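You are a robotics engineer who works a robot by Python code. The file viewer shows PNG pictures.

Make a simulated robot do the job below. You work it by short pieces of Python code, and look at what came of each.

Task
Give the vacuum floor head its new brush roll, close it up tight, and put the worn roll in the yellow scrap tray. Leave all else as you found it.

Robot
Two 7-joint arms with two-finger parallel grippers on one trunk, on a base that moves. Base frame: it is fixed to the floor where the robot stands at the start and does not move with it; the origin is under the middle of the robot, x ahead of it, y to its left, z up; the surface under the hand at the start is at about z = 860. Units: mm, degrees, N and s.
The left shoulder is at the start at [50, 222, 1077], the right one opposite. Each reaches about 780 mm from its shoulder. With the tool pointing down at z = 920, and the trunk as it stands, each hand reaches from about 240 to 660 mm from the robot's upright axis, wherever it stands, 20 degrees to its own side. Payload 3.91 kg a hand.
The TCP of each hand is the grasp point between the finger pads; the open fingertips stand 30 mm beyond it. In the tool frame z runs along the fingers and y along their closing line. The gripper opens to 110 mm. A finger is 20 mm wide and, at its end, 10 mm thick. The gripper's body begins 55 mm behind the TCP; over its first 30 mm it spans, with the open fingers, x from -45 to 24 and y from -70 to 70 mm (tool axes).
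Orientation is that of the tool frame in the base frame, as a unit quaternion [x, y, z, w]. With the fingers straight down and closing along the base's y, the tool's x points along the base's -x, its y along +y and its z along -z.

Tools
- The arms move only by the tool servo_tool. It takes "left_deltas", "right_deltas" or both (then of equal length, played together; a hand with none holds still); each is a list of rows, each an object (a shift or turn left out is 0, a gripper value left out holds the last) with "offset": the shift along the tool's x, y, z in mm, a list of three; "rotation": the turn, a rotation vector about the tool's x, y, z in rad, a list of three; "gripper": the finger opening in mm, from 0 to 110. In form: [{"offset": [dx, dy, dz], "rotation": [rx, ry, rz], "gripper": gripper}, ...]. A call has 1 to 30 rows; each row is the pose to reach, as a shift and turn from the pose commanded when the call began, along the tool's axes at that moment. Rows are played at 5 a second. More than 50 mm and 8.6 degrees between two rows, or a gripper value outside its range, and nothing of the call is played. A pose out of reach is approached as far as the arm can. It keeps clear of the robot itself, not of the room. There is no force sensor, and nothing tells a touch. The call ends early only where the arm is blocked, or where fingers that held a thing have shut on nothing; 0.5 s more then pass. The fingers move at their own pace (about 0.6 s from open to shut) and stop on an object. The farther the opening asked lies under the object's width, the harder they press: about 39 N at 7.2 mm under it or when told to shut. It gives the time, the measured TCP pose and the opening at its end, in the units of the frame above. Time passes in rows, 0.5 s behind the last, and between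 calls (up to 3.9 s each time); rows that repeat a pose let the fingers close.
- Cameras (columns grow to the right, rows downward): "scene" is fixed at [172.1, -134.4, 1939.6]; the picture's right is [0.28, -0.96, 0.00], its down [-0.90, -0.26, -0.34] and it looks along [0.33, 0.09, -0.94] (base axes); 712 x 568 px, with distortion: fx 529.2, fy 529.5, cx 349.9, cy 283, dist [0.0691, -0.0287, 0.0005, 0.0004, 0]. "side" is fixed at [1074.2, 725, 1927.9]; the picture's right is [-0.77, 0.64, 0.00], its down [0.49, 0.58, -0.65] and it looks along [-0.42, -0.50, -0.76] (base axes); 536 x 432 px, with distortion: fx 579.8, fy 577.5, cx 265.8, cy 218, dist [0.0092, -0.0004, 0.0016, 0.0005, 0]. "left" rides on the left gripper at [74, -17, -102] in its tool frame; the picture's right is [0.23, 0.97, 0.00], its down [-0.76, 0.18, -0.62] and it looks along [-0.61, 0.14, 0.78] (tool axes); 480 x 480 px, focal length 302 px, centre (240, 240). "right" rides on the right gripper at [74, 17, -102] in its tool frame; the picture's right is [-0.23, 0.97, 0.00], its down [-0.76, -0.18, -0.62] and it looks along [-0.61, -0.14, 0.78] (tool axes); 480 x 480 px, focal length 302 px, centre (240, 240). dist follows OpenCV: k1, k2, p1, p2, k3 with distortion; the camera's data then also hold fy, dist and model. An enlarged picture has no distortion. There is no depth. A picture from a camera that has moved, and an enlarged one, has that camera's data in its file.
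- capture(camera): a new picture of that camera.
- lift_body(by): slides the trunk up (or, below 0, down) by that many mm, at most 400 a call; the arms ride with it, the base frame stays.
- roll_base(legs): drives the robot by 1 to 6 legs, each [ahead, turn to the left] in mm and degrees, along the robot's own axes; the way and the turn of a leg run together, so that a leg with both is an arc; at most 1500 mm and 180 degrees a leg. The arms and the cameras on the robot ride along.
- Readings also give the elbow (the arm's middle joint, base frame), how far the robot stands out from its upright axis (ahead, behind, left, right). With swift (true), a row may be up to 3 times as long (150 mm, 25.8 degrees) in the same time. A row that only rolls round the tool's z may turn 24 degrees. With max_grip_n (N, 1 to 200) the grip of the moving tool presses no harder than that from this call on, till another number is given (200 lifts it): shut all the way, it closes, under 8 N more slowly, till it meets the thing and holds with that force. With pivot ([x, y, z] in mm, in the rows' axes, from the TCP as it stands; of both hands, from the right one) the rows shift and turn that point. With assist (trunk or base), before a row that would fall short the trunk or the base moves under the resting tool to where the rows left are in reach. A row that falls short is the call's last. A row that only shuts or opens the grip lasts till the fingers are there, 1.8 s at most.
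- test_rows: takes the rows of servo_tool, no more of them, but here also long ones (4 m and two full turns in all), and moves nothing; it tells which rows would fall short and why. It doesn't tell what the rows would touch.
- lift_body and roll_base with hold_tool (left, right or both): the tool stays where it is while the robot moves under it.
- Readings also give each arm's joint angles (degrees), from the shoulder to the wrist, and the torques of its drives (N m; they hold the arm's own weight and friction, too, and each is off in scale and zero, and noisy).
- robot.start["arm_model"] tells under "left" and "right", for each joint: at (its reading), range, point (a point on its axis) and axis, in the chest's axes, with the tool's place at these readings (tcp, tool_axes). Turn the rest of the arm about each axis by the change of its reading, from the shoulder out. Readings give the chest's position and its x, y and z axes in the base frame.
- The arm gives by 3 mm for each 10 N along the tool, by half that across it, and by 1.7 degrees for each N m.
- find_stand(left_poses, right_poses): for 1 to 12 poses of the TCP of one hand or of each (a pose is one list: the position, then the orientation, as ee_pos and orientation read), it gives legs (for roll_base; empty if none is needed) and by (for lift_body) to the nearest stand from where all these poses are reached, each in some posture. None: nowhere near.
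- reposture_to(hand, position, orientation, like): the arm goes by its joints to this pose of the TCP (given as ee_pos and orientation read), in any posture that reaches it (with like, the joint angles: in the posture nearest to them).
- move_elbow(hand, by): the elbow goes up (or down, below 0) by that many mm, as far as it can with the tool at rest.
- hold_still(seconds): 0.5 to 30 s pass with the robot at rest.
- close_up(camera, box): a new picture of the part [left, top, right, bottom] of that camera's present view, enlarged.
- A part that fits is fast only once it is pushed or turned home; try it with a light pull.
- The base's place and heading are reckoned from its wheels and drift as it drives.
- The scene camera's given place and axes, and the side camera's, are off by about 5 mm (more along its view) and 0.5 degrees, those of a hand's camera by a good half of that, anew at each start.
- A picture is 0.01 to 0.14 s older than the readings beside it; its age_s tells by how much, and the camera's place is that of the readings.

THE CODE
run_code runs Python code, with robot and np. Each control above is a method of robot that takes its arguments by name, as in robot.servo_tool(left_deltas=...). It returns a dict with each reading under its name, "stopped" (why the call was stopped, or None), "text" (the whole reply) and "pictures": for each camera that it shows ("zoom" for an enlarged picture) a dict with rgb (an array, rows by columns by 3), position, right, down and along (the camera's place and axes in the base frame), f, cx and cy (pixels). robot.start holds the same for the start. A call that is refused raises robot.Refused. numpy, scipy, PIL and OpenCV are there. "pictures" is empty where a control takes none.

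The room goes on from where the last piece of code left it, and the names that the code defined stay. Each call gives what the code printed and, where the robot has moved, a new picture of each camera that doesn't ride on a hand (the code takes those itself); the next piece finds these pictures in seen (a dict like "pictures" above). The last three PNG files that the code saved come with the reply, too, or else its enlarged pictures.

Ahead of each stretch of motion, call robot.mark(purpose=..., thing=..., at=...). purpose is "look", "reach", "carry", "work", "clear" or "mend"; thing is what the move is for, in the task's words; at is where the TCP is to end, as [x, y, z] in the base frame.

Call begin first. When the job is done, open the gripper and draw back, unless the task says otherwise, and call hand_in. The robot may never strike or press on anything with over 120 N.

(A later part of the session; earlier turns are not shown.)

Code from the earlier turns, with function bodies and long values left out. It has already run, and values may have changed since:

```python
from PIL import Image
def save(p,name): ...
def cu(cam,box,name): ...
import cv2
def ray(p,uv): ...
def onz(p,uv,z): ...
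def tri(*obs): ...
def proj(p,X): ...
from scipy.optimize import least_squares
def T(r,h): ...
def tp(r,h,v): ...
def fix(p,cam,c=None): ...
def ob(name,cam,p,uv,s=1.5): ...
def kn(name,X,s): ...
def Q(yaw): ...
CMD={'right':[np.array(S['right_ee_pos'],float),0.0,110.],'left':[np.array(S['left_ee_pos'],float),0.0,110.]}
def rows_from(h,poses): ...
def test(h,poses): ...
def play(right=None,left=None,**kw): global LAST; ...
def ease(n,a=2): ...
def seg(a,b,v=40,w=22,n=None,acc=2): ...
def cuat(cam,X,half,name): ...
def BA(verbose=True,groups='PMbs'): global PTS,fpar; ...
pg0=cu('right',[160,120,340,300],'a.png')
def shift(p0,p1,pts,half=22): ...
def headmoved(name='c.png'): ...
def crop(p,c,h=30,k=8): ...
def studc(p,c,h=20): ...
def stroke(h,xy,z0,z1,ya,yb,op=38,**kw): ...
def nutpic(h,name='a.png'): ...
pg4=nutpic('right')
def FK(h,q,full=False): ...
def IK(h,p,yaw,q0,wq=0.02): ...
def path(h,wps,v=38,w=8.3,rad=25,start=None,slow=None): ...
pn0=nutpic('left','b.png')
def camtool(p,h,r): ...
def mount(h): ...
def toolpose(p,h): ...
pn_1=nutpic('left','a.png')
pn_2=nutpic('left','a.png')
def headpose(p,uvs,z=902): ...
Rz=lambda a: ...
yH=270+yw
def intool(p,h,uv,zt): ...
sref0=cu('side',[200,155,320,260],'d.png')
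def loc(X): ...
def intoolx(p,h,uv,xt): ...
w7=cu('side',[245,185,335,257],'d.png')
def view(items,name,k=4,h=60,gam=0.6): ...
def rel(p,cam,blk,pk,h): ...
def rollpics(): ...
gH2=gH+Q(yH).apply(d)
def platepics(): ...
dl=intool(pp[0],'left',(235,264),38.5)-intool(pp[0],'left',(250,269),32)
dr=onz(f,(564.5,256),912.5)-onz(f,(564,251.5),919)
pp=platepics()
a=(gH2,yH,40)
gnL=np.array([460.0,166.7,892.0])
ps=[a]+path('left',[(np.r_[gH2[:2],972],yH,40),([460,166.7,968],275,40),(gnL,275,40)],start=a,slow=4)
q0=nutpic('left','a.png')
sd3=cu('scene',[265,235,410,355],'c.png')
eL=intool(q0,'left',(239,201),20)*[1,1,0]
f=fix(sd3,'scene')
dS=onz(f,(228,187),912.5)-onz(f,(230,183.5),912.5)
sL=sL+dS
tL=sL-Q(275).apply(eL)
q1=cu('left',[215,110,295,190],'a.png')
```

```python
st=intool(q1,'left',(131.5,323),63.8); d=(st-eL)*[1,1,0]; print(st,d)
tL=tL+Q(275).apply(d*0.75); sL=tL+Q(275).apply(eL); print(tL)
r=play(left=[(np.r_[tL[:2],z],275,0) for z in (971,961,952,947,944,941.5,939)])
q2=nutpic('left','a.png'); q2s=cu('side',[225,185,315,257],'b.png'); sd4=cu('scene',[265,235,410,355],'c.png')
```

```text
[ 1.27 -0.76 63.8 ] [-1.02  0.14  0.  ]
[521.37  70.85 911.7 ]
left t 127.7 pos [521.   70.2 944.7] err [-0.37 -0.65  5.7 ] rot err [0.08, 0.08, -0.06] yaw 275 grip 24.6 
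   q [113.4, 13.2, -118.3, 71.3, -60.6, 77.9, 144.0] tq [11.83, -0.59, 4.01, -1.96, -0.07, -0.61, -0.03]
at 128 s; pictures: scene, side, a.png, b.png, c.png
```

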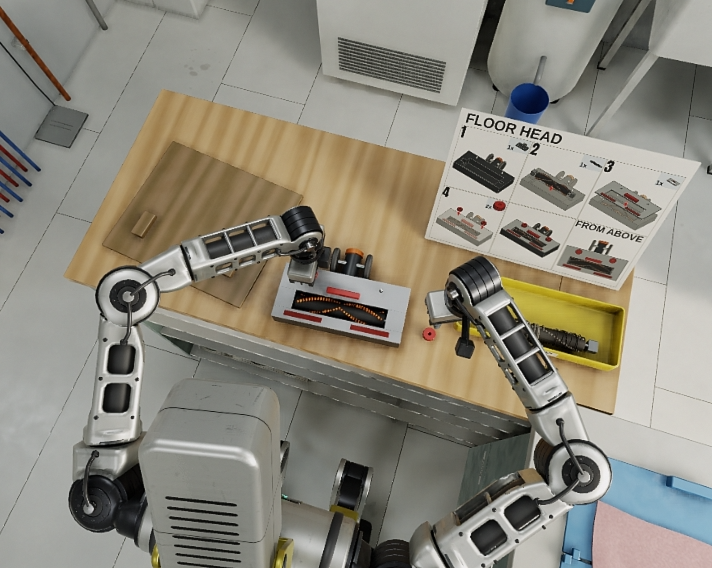

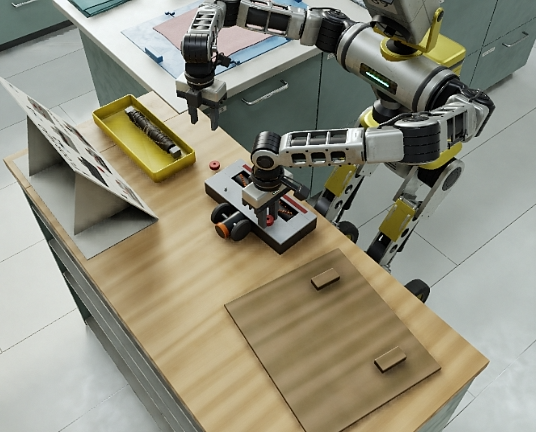

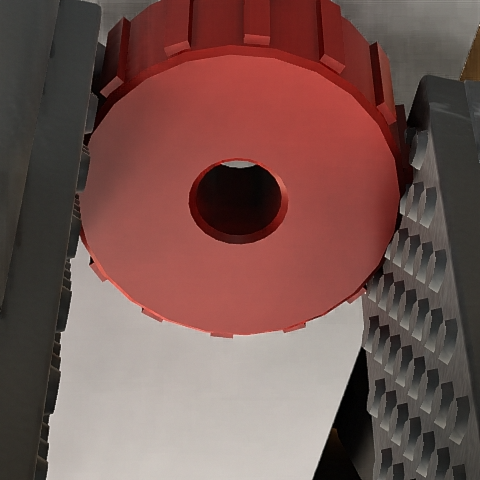

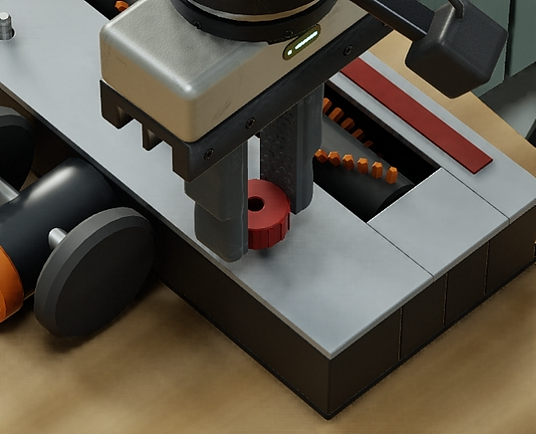

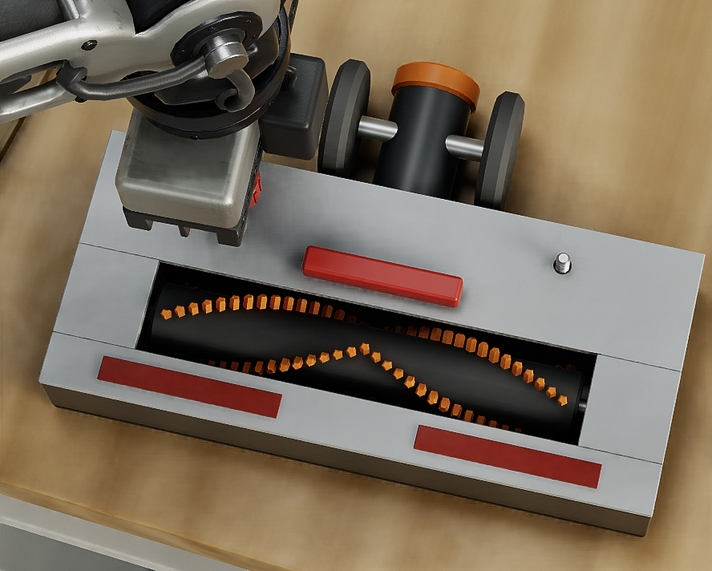

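```python
q3=cu('side',[225,185,315,257],'b.png')
vv=view([(q3,(256,222)),(w7,(134,236))],'a.png',k=6,h=45)
vw=view([(q3,(330,372)),(w7,(207,372))],'b.png',k=5,h=55)
pfull=robot.capture(camera='left')['pictures']['left']; save(pfull,'c.png')
```

```text
at 128 s; pictures: a.png, b.png, c.png
```

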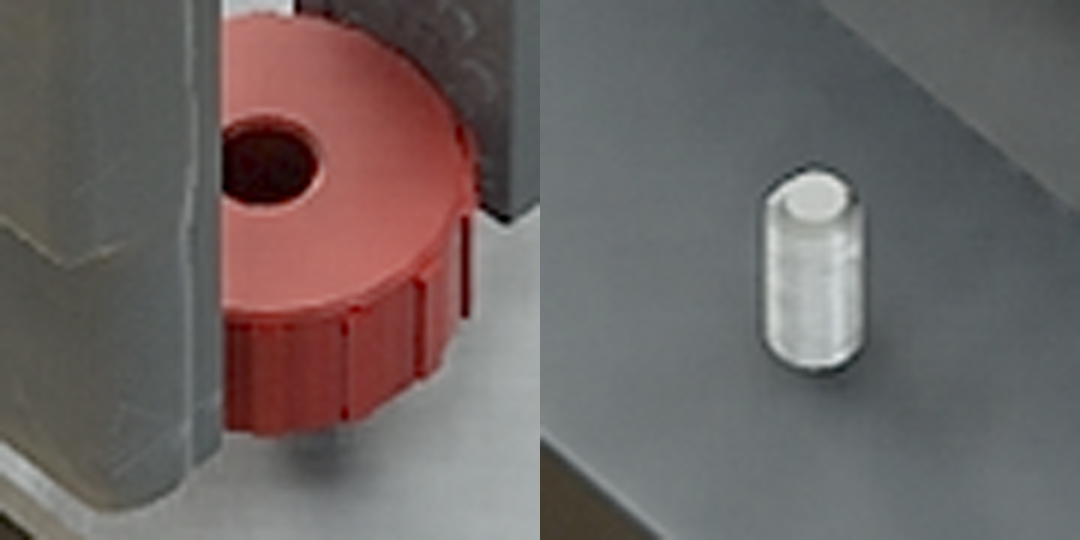

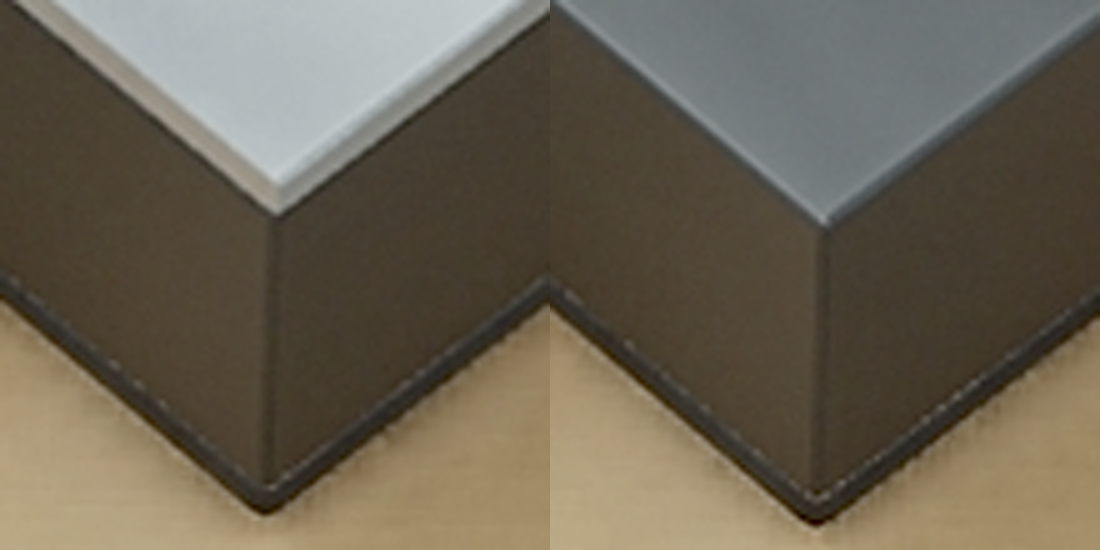

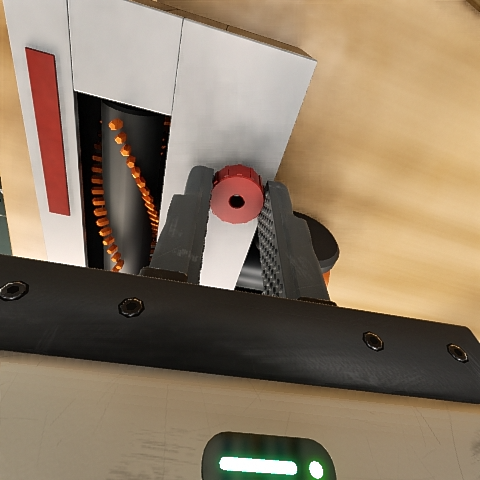

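```python
fa=fix(q3,'side'); fb=fix(w7,'side')
dc=onz(fa,vw(265,516),860)-onz(fb,vw(817,527),860); print('corner shift',dc,'dS',dS)
stud=onz(fb,vv(815,196),912.5)+dS
for z in (924,924.5): print(z,stud-onz(fa,vv(267,161),z))
q4=cu('left',[160,0,340,180],'a.png')
q5=cu('scene',[245,235,365,331],'b.png')
```

```text
corner shift [-1.73  0.06  0.  ] dS [-1.81  0.34  0.  ]
924 [ -1.23   0.17 -11.5 ]
924.5 [ -1.51  -0.15 -12.  ]
at 128 s; pictures: a.png, b.png
```

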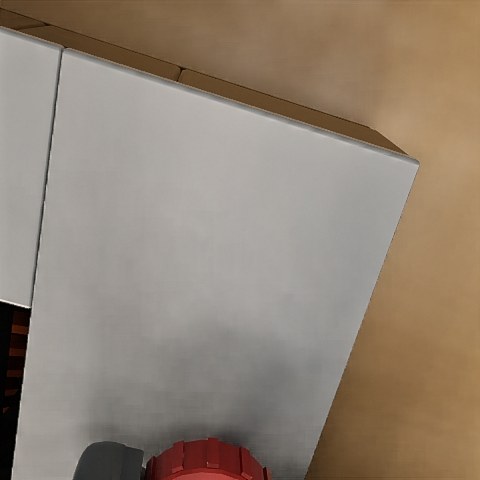

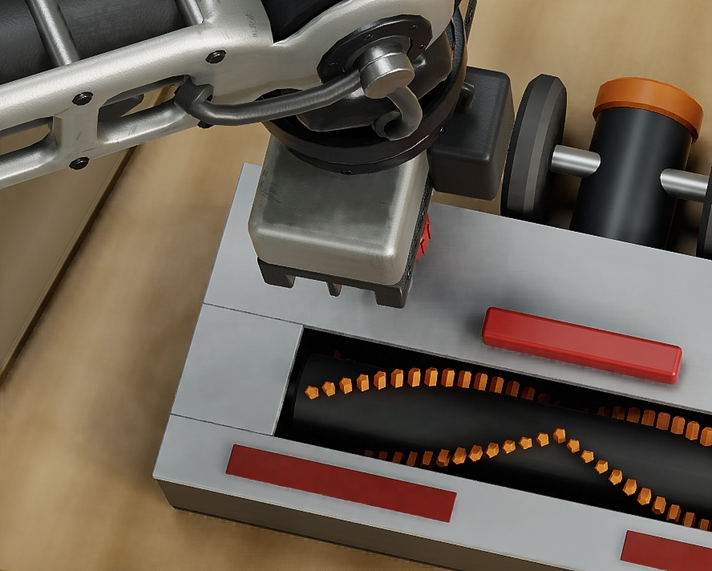

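```python
f=fix(sd3,'scene'); B=np.array([onz(f,uv,902) for uv in ((112,130),(78,243),(158.5,260))]); sB=onz(f,(228,187),912.5)
for zt in (41.5,42.3,43):
    A=np.array([Q(275).apply(intool(q4,'left',uv,zt)-eL) for uv in ((419,163),(63,49),(31,308))])
    print(zt,(A+(sB-B))[:,:2].tolist().__repr__() if 0 else (A+(sB-B))[:,:2].round(2).tolist())
```

```text
41.5 [[-0.38, 0.7], [-0.1, 0.44], [-0.37, 0.45]]
42.3 [[-0.17, 0.66], [-0.2, 0.38], [-0.46, 0.18]]
43 [[0.01, 0.62], [-0.29, 0.32], [-0.54, -0.05]]
at 128 s; pictures: none, as the robot has not moved
```

```python
old=tL.copy(); tL=tL+[-0.85,0.5,0]
robot.mark(purpose='mend',thing='left thumb nut onto its stud',at=[tL[0],tL[1],941])
r=play(left=[(np.r_[old[:2],945.3],275,0),(np.r_[tL[:2],945.3],275,0),(np.r_[tL[:2],944],275,0),(np.r_[tL[:2],942.5],275,0),(np.r_[tL[:2],941],275,0)])
q6=cu('side',[225,185,315,257],'b.png'); vv=view([(q3,(256,222)),(q6,(256,222))],'b.png',k=6,h=45); q7=nutpic('left','a.png')
```

```text
left t 129.0 pos [520.7  71.2 942.6] err [ 0.18 -0.15  1.6 ] rot err [-0.01, 0.16, -0.22] yaw 275 grip 24.6 
   q [113.4, 13.5, -118.3, 71.9, -60.7, 77.6, 144.2] tq [15.36, 1.08, 5.5, -2.59, 0.05, 0.02, -0.06]
at 129 s; pictures: scene, side, b.png, a.png
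```

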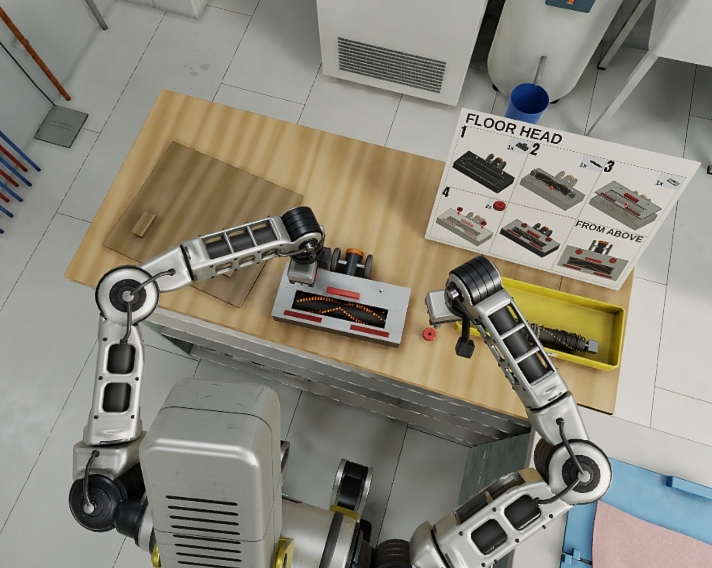

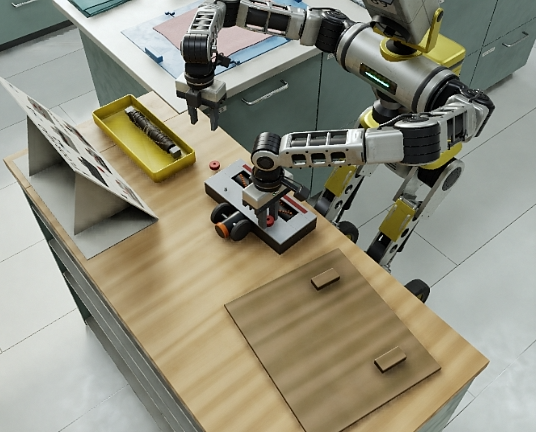

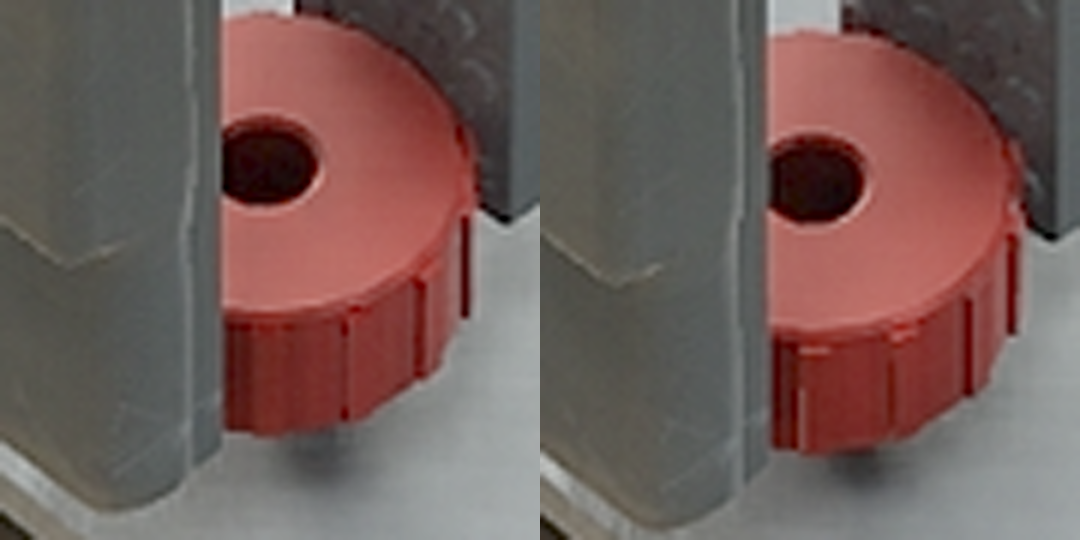

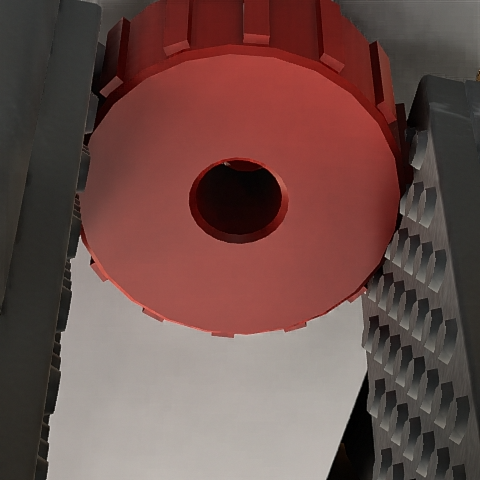

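```python
def turn(h,axy,e,z0,z1,ya,yb,w=23.8,g=0):
    out=[]
    for p,y,_ in seg((np.r_[axy,z0],ya,g),(np.r_[axy,z1],yb,g),w=w): out.append((p-Q(y).apply([e,0,0]),y,g))
    return out
def play2(**kw):
    try: return play(**kw)
    except robot.Refused as ex:
        print('refused',ex); return play(swift=True,**kw)
axL=(tL+Q(275).apply([1.8,0,0]))[:2]; print(axL)
robot.mark(purpose='work',thing='screw the left thumb nut down',at=[axL[0],axL[1],934])
ps=[(np.r_[tL[:2],z],275,0) for z in (938.5,936.5,935.2)]+turn('left',axL,1.8,935.2,934.6,275,-30)
r=play2(left=ps)
q8=nutpic('left','a.png'); cu('side',[225,185,315,257],'b.png'); sd4=cu('scene',[265,235,410,355],'c.png')
HP2=[(39,381),(98,378),(276,417),(415,448),(596,488),(650,517),(704,255)]
print((shift(sd3,sd4,HP2,10)*.42).round(1).tolist())
```

```text
[520.36  73.14]
left t 132.7 pos [521.1  71.2 937.3] err [-0.82 -1.04  2.7 ] rot err [-0.05, 0.25, 0.34] yaw -30.0 grip 24.5 
   q [98.8, 17.6, -94.7, 71.9, -81.2, 90.7, -155.7] tq [13.01, 1.59, 4.48, -1.01, -0.5, 0.2, -0.1]
[[0.0, 0.30000001192092896], [-0.30000001192092896, 0.6000000238418579], [0.20000000298023224, 0.4000000059604645], [0.10000000149011612, 0.20000000298023224], [0.20000000298023224, 0.20000000298023224], [0.20000000298023224, 0.10000000149011612], [-0.0, 0.10000000149011612]]
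at 133 s; pictures: scene, side, a.png, b.png, c.png
```

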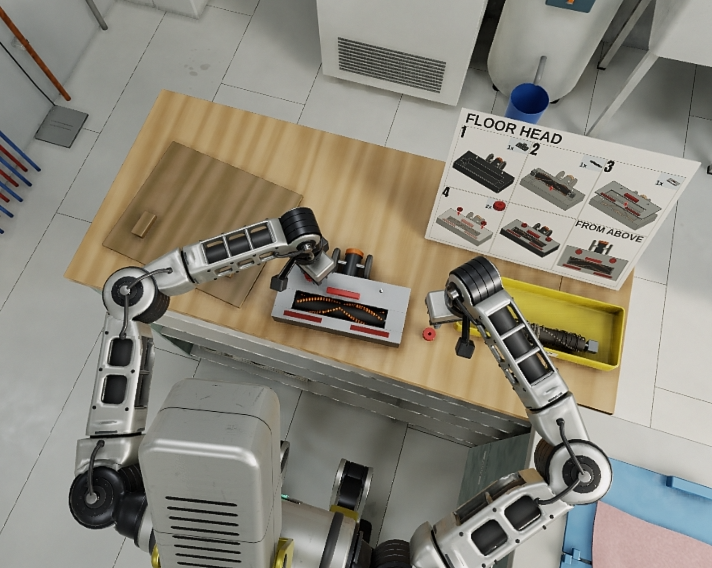

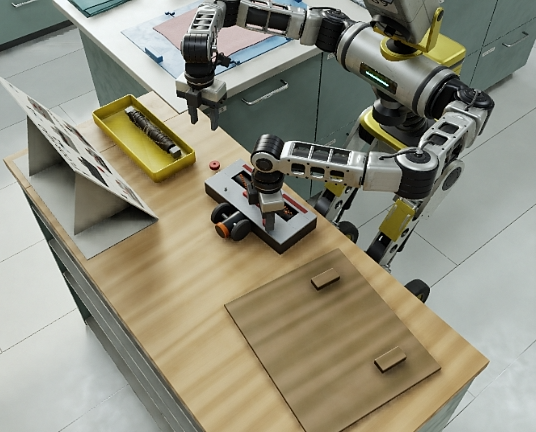

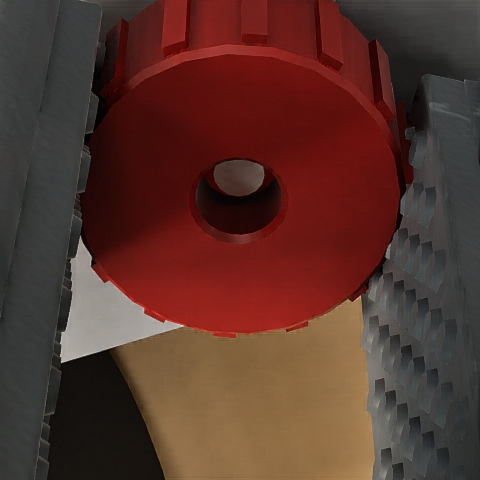

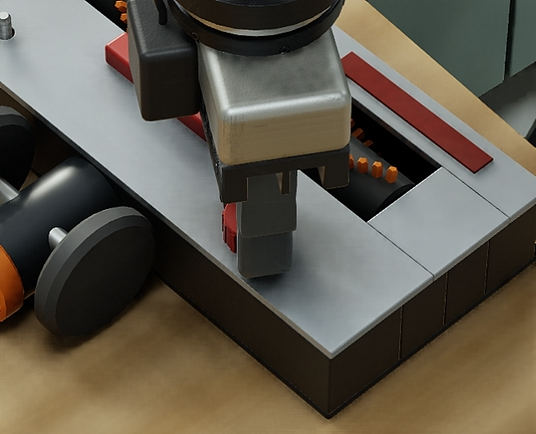

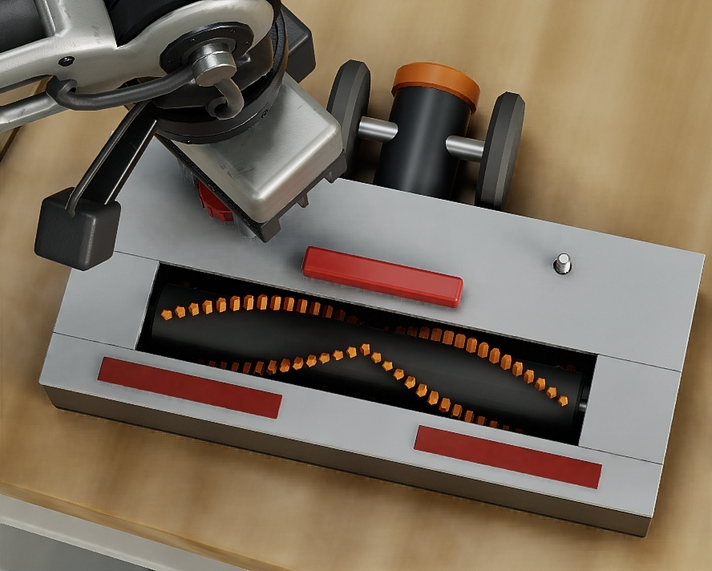

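```python
def hm(ref,pts=HP2,name='c.png'):
    p=cu('scene',[265,235,410,355],name); s=shift(ref,p,pts,12).astype(float)*.42; print('head shift',np.round(s,1).tolist()); return p
axL=axL+[-0.4,-0.2]
r=stroke('left',axL,936.0,935.0,275,-30); q9=nutpic('left','a.png'); hm(sd4)
if not r['stopped']:
    r=stroke('left',axL,935.2,934.2,275,-30); q10=nutpic('left','b.png'); sd5=hm(sd4)
```

```text
left t 139.9 pos [519.9  72.6 933.4] err [-0.06 -0.34 -1.6 ] rot err [0.11, -0.03, -0.13] yaw -30.0 grip 24.7 
   q [98.8, 17.9, -95.0, 72.7, -81.5, 90.4, -155.7] tq [15.77, 0.61, 6.35, -1.05, -0.07, 0.08, -0.09]
head shift [[-0.7, -0.8], [-0.8, -0.7], [-0.8, -0.6], [-0.8, -0.5], [-0.9, -0.4], [-0.9, -0.3], [-0.7, -0.2]]
left t 147.2 pos [519.6  72.3 933.1] err [-0.36 -0.64 -1.1 ] rot err [0.11, -0.03, -0.27] yaw -30.0 grip 24.1 
   q [99.0, 18.0, -95.3, 72.8, -81.3, 90.2, -155.7] tq [15.59, 0.75, 6.61, -1.08, -0.09, 0.12, -0.12]
head shift [[-0.8, -0.1], [-0.8, -0.1], [-0.8, -0.1], [-0.8, -0.2], [-0.8, -0.2], [-0.7, -0.2], [-0.8, -0.2]]
at 147 s; pictures: scene, side, a.png, b.png, c.png
```

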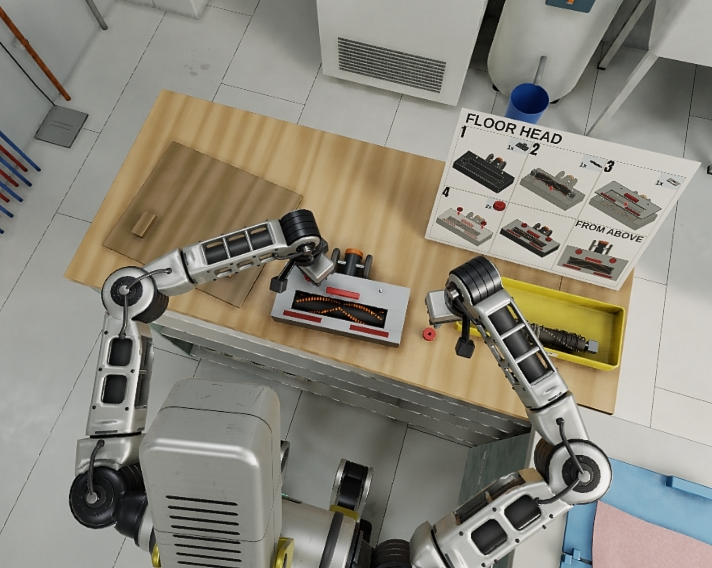

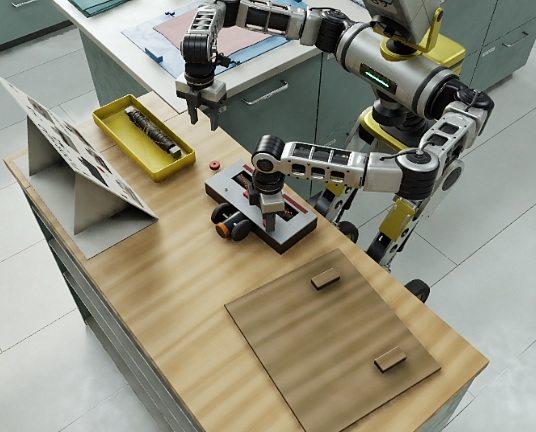

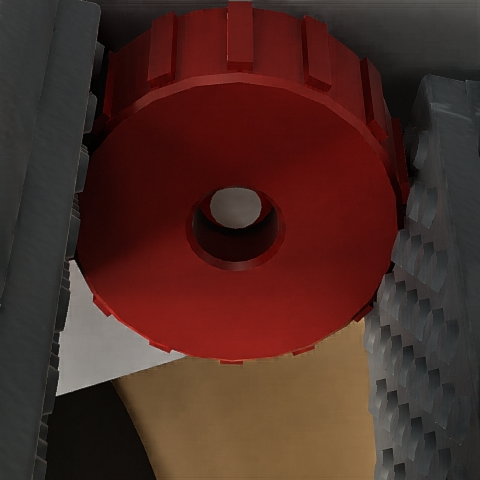

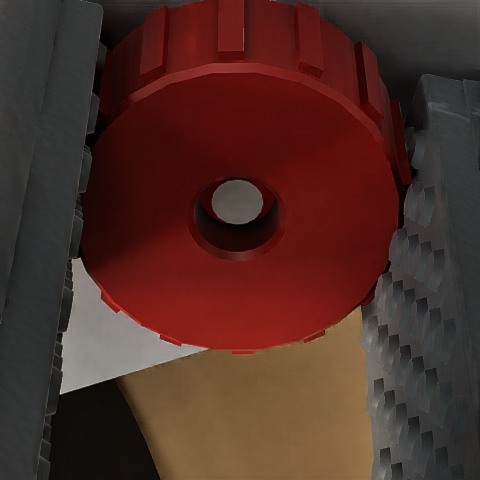

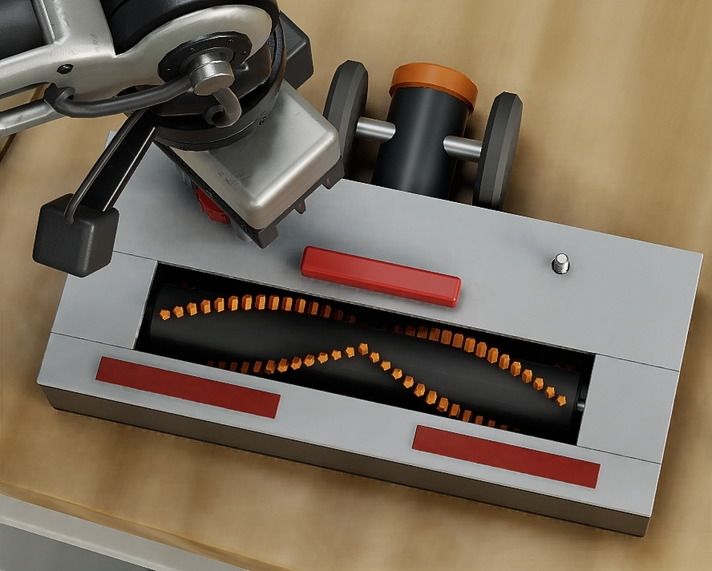

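```python
def rect(p,h,cen,zt,half=16,k=20):
    P,q=toolpose(p,h); f=fix(p,h); c0=intool(p,h,cen,zt)
    g=(np.arange(2*half*k)-half*k+.5)/k
    Y,Xn=np.meshgrid(g,g); pts=np.stack([c0[0]-Xn,c0[1]+Y,np.full_like(Y,zt)],-1).reshape(-1,3)
    d=q.apply(pts)+P-f['position']; z=d@f['along']; u=f['cx']+f['f']*(d@f['right'])/z; v=f['cy']+f['f']*(d@f['down'])/z
    return cv2.remap(p['rgb'],u.reshape(Y.shape).astype(np.float32),v.reshape(Y.shape).astype(np.float32),cv2.INTER_CUBIC),c0
def circ(img,c,r,dr=5,arc=(0,360)):
    from scipy.ndimage import map_coordinates,gaussian_filter
    im=gaussian_filter(img.astype(float),1.0); c=np.array(c,float)
    for it in range(3):
        A=np.radians(np.arange(arc[0],arc[1],4)); rs=np.arange(r-dr,r+dr,.1); P=[]
        for a in A:
            pr=map_coordinates(im,[c[1]+rs*np.sin(a),c[0]+rs*np.cos(a)],order=3,prefilter=False); i=np.argmax(np.abs(np.gradient(pr))); P.append(c+rs[i]*np.array([np.cos(a),np.sin(a)]))
        P=np.array(P); s=least_squares(lambda x:np.linalg.norm(P-x[:2],axis=1)-x[2],np.r_[c,r],loss='cauchy',f_scale=.6); c,r=s.x[:2],s.x[2]
    return c,r
def depth(p,h,cen,sc,zt=20):
    im,c0=rect(p,h,cen,zt); s0=intool(p,h,sc,zt)-c0
    cs,rs=circ(im[...,1],(319.5+s0[1]*20,319.5-s0[0]*20),38,7,arc=(-30,210)); ch,rh=circ(np.log(im[...,0]+10.),(319.5,319.5),74.5,5)
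    off=(ch-cs)/20; cam=mount(h)[0]; hor=np.linalg.norm(cam[:2]-c0[:2])
    return round(np.linalg.norm(off)*(zt-cam[2])/hor,3),round(rs/20,2),round(rh/20,2),im[200:440,200:440]
L=[(pn0,(230,245),(230,232)),(pn_1,(230,245),(230,226.5)),(pn_2,(237,219),(237.5,195)),(q8,(239,201),(239,174.5)),(q9,(235.5,228),(235.5,207)),(q10,(237,219),(237.5,202))]
o=[depth(p,'left',a,b) for p,a,b in L]; print([x[:3] for x in o]); Image.fromarray((255*(np.hstack([x[3] for x in o])/255.)**.6).astype(np.uint8)).save('a.png')
```

```text
[(np.float64(2.054), np.float64(1.99), np.float64(3.75)), (np.float64(2.932), np.float64(2.0), np.float64(3.78)), (np.float64(3.804), np.float64(1.99), np.float64(3.79)), (np.float64(4.174), np.float64(1.93), np.float64(3.75)), (np.float64(3.43), np.float64(1.98), np.float64(3.81)), (np.float64(2.802), np.float64(1.98), np.float64(3.67))]
at 147 s; pictures: a.png
```

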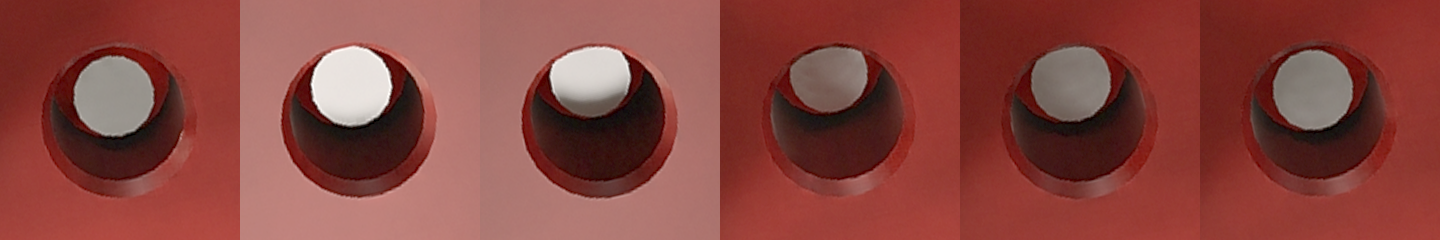

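```python
def headrot(ref,pts):
    p=cu('scene',[265,235,410,355],'c.png'); s=shift(ref,p,pts,12).astype(float); P=np.array(pts,float)
    M,_=cv2.estimateAffinePartial2D(P,P+s,method=cv2.LMEDS); return np.degrees(np.arctan2(M[1,0],M[0,0])),p
def knurl(p,h,cen,zt=20):
    im,_=rect(p,h,cen,zt+1); return im
def snug(h,axy,z,ref,pts,step=9,nmax=7):
    pics=[]
    for i in range(nmax):
        y=CMD[h][1]; r=play(**{h:[(np.r_[axy,z],y-step/2,0),(np.r_[axy,z],y-step,0)]})
        a,_=headrot(ref,pts); t7=r[h+'_joint torques'][6]; pics.append(nutpic(h,'a.png')); print('  head turned',round(a,2),'t7',t7)
        if r['stopped'] or abs(a)>0.8 or abs(t7)>0.3: break
    return pics
r=stroke('left',axL,934.4,932.0,190,45); q11=nutpic('left','b.png'); a,_=headrot(sd5,HP2); print(a)
pics=[q11]
if abs(a)<0.8 and abs(r['left_joint torques'][6])<0.3: pics+=snug('left',axL,931.5,sd5,HP2,nmax=5)
Image.fromarray(np.hstack([p['rgb'][:380,60:420] for p in pics[-4:]])).save('a.png')
```

```text
left t 152.6 pos [520.1  72.9 933.8] err [ 0.14 -0.04  1.8 ] rot err [-0.21, -0.09, 0.18] yaw 45.0 grip 24.4 
   q [100.8, 17.9, -98.3, 72.9, -78.7, 88.2, -80.7] tq [13.75, 0.78, 4.65, -0.92, -0.35, 0.28, -0.15]
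0.5930466359061402
left t 153.3 pos [519.9  73.1 933.8] err [-0.06  0.16  2.3 ] rot err [-0.11, -0.04, -0.11] yaw 36.0 grip 24.4 
   q [100.4, 18.0, -97.7, 73.0, -79.2, 88.5, -89.9] tq [12.38, 0.51, 4.92, -0.52, -0.15, -0.27, -0.14]
  head turned 0.99 t7 -0.14
at 153 s; pictures: scene, side, b.png, c.png, a.png
```

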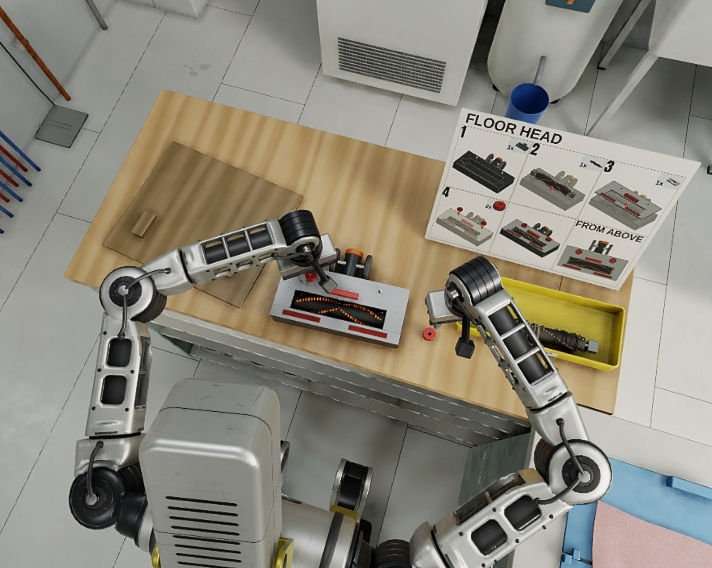

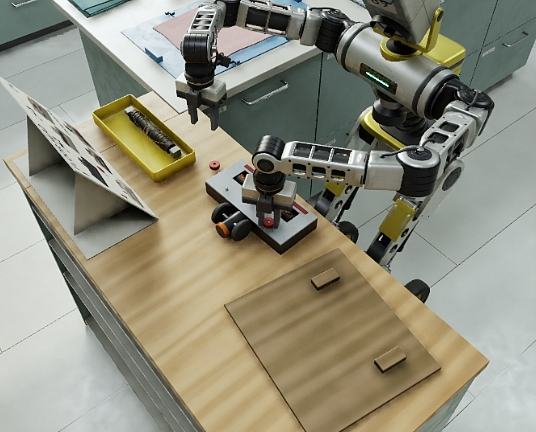

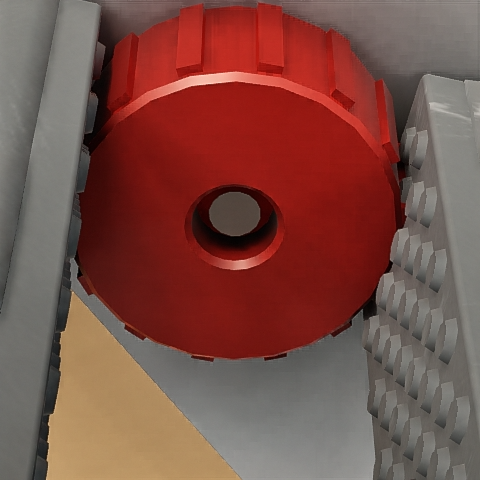

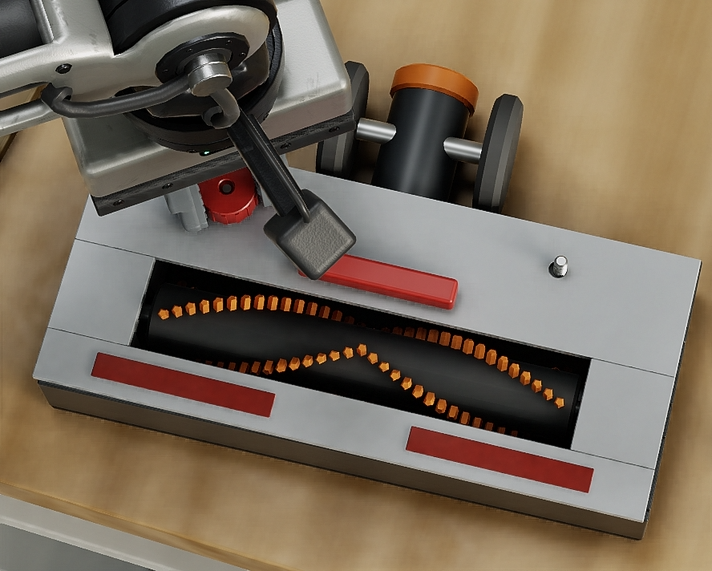

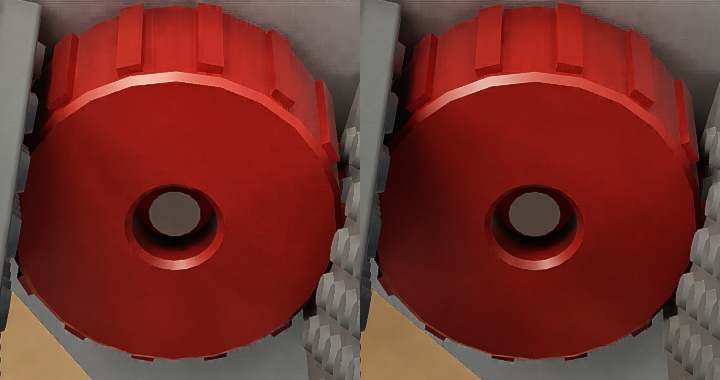

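```python
def slip(p0,p1,h,cen):
    a,_=rect(p0,h,cen,21); b,_=rect(p1,h,cen,21)
    s=shift({'rgb':a},{'rgb':b},[(320,45),(230,60),(410,60)],25); return np.round(np.degrees(s[:,0]/20/13).astype(float),1).tolist()
def snug(h,axy,z,pts,cen,step=7,nmax=5):
    pics=[nutpic(h,'a.png')]; ref=cu('scene',[265,235,410,355],'c.png')
    for i in range(nmax):
        y=CMD[h][1]; r=play(**{h:[(np.r_[axy,z],y-step/2,0),(np.r_[axy,z],y-step,0)]})
        a,ref=headrot(ref,pts); t7=r[h+'_joint torques'][6]; pics.append(nutpic(h,'a.png')); sl=slip(pics[-2],pics[-1],h,cen); print('  head turned',round(a,2),'t7',t7,'slip',sl)
        if r['stopped'] or abs(a)>1.2 or abs(t7)>0.45 or abs(np.median(sl))>2: break
    Image.fromarray(np.hstack([p['rgb'][:380,60:420] for p in pics[-4:]])).save('a.png')
    return pics,ref
pics,sd6=snug('left',axL,931.5,HP2,(235,227))
```

```text
left t 153.9 pos [520.1  73.2 933.8] err [0.14 0.26 2.3 ] rot err [-0.11, -0.03, 0.29] yaw 29.0 grip 24.4 
   q [100.1, 18.0, -97.3, 72.8, -79.5, 88.9, -96.7] tq [14.01, 0.24, 4.9, -1.76, -0.45, 0.01, -0.18]
  head turned 0.18 t7 -0.18 slip [-0.3, -1.8, -0.3]
left t 154.6 pos [520.   73.4 933.8] err [0.04 0.46 2.3 ] rot err [-0.11, -0.02, 0.15] yaw 22.0 grip 24.4 
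   q [100.6, 18.0, -98.0, 72.9, -78.9, 88.4, -103.7] tq [13.68, 0.21, 5.08, -1.01, -0.23, 0.01, -0.21]
  head turned 0.19 t7 -0.21 slip [-0.5, -0.7, -0.3]
left t 155.3 pos [518.6  73.2 933.5] err [-1.36  0.26  2.  ] rot err [-0.11, -0.01, 0.17] yaw 15.0 grip 24.3 
   q [100.3, 18.0, -97.6, 73.0, -79.3, 88.7, -110.6] tq [13.53, -0.14, 5.19, -1.19, -0.14, 0.22, -0.29]
  head turned 0.07 t7 -0.29 slip [-0.5, -0.6, -1.9]
left t 156.1 pos [519.1  73.4 933.5] err [-0.86  0.46  2.  ] rot err [-0.11, -0.01, 0.15] yaw 8.0 grip 24.1 
   q [100.0, 18.0, -97.1, 72.9, -79.7, 89.0, -117.7] tq [13.56, 0.18, 5.21, -1.03, -0.08, 0.04, -0.36]
  head turned 0.05 t7 -0.36 slip [-4.2, -3.9, -3.9]
at 156 s; pictures: scene, side, c.png, a.png
```

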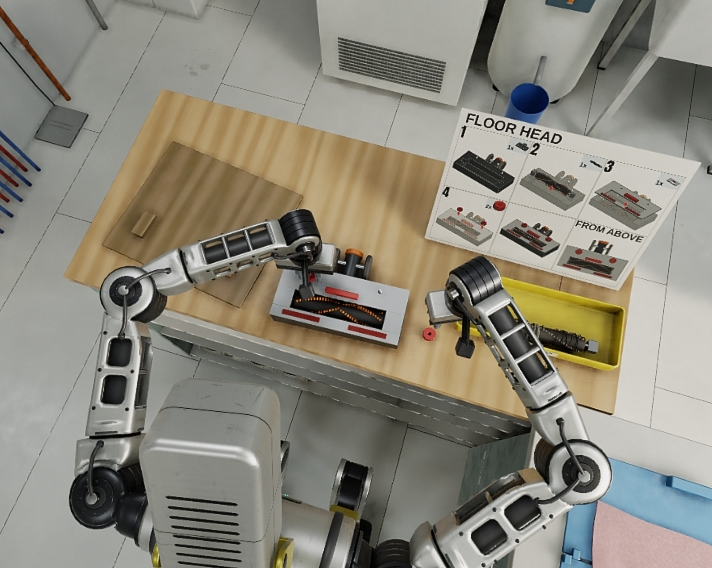

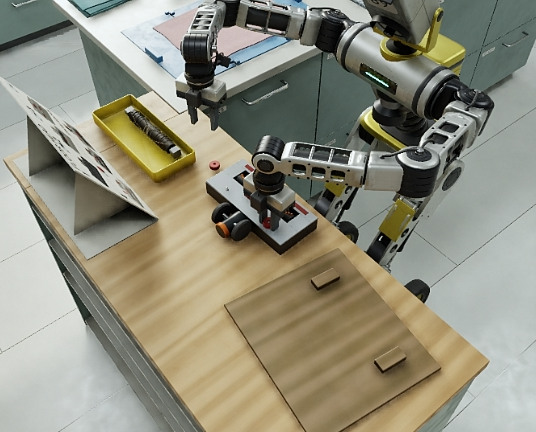

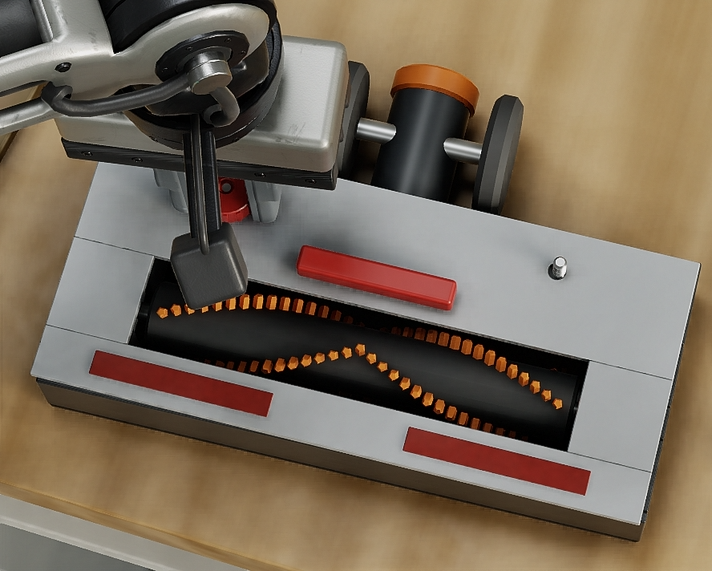

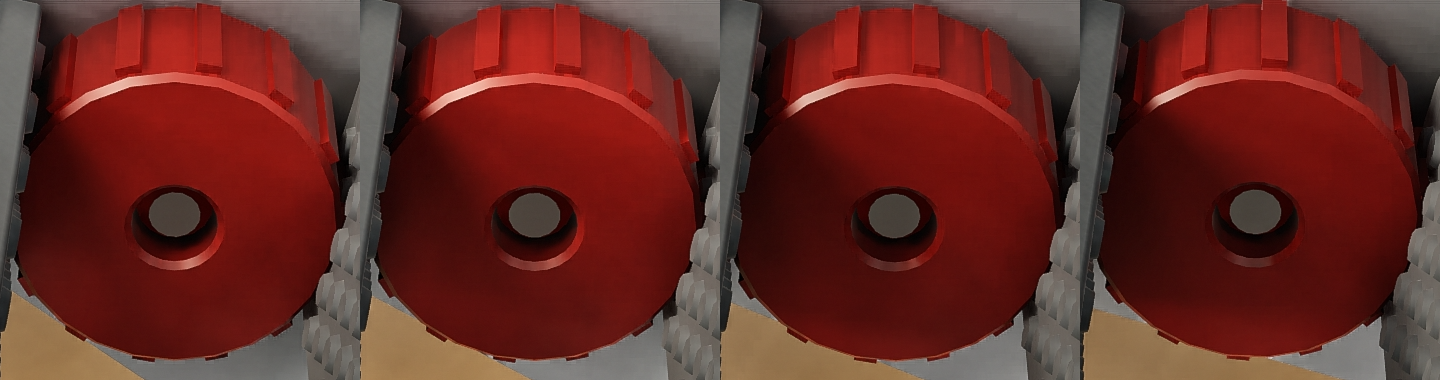

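```python
pics,sd6=snug('left',axL,931.5,HP2,(235,225),step=12,nmax=1)
print(depth(pics[-1],'left',(235,225),(235,212))[:3])
cu('side',[200,155,320,260],'b.png');
```

```text
left t 156.9 pos [519.5  72.9 934.4] err [-0.46 -0.04  2.9 ] rot err [0.0, 0.0, 0.56] yaw -4.0 grip 23.8 
   q [99.6, 17.9, -96.5, 72.5, -80.2, 89.5, -129.3] tq [12.94, -0.23, 5.12, -0.78, -0.13, -0.42, -0.56]
  head turned 0.37 t7 -0.56 slip [-3.2, -1.9, -3.1]
(np.float64(1.216), np.float64(2.0), np.float64(3.45))
at 157 s; pictures: scene, side, c.png, a.png, b.png
```

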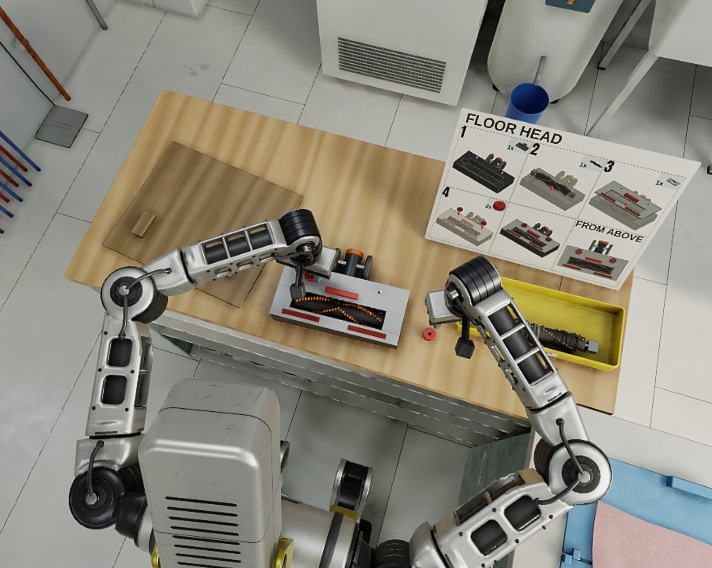

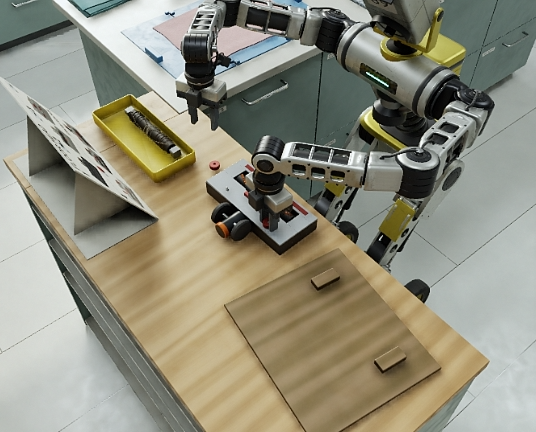

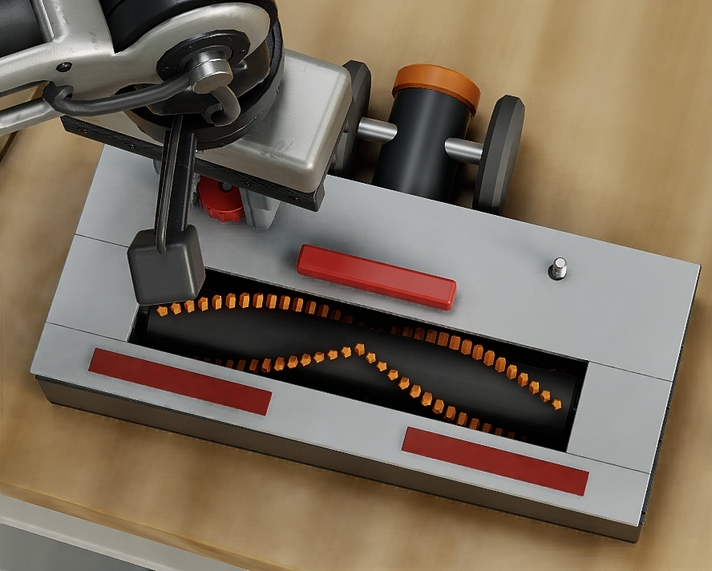

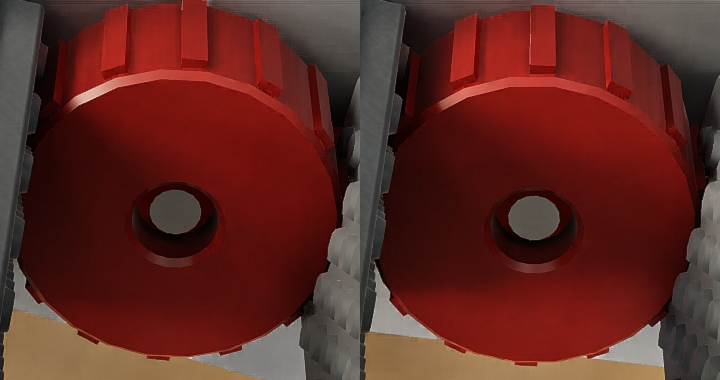

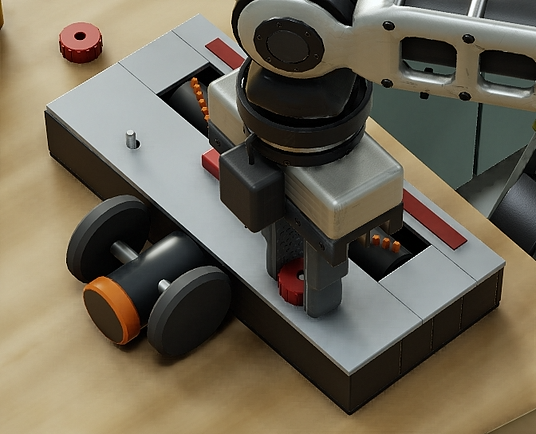

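```python
robot.mark(purpose='clear',thing='left thumb nut',at=[450,265,1020])
a=(np.r_[axL,934.5],-4,42)
ps=[a]+path('left',[(np.r_[axL,990],-4,42),([450,265,1020],10,110)],start=a)
r=play(left=ps)
sd7=cu('scene',[265,235,410,355],'a.png'); se7=cu('side',[200,150,290,222],'b.png')
u0=cu('right',[355,180,435,260],'c.png'); u1=cu('right',[234,87,314,167],'c.png'); u2=cu('right',[310,70,480,240],'c.png')
Image.fromarray(np.hstack([u0['rgb'],u1['rgb'],u2['rgb']])).save('c.png')
```

```text
left t 159.4 pos [ 450.2  264.8 1020. ] err [ 0.2 -0.2  0. ] rot err [-0.01, 0.11, -0.13] yaw 10.0 grip 110.0 
   q [111.5, 52.4, -94.1, 95.2, -75.7, 101.8, -126.3] tq [12.75, -1.75, 6.27, -1.82, -0.09, 0.15, -0.13]
at 159 s; pictures: scene, side, a.png, b.png, c.png
```

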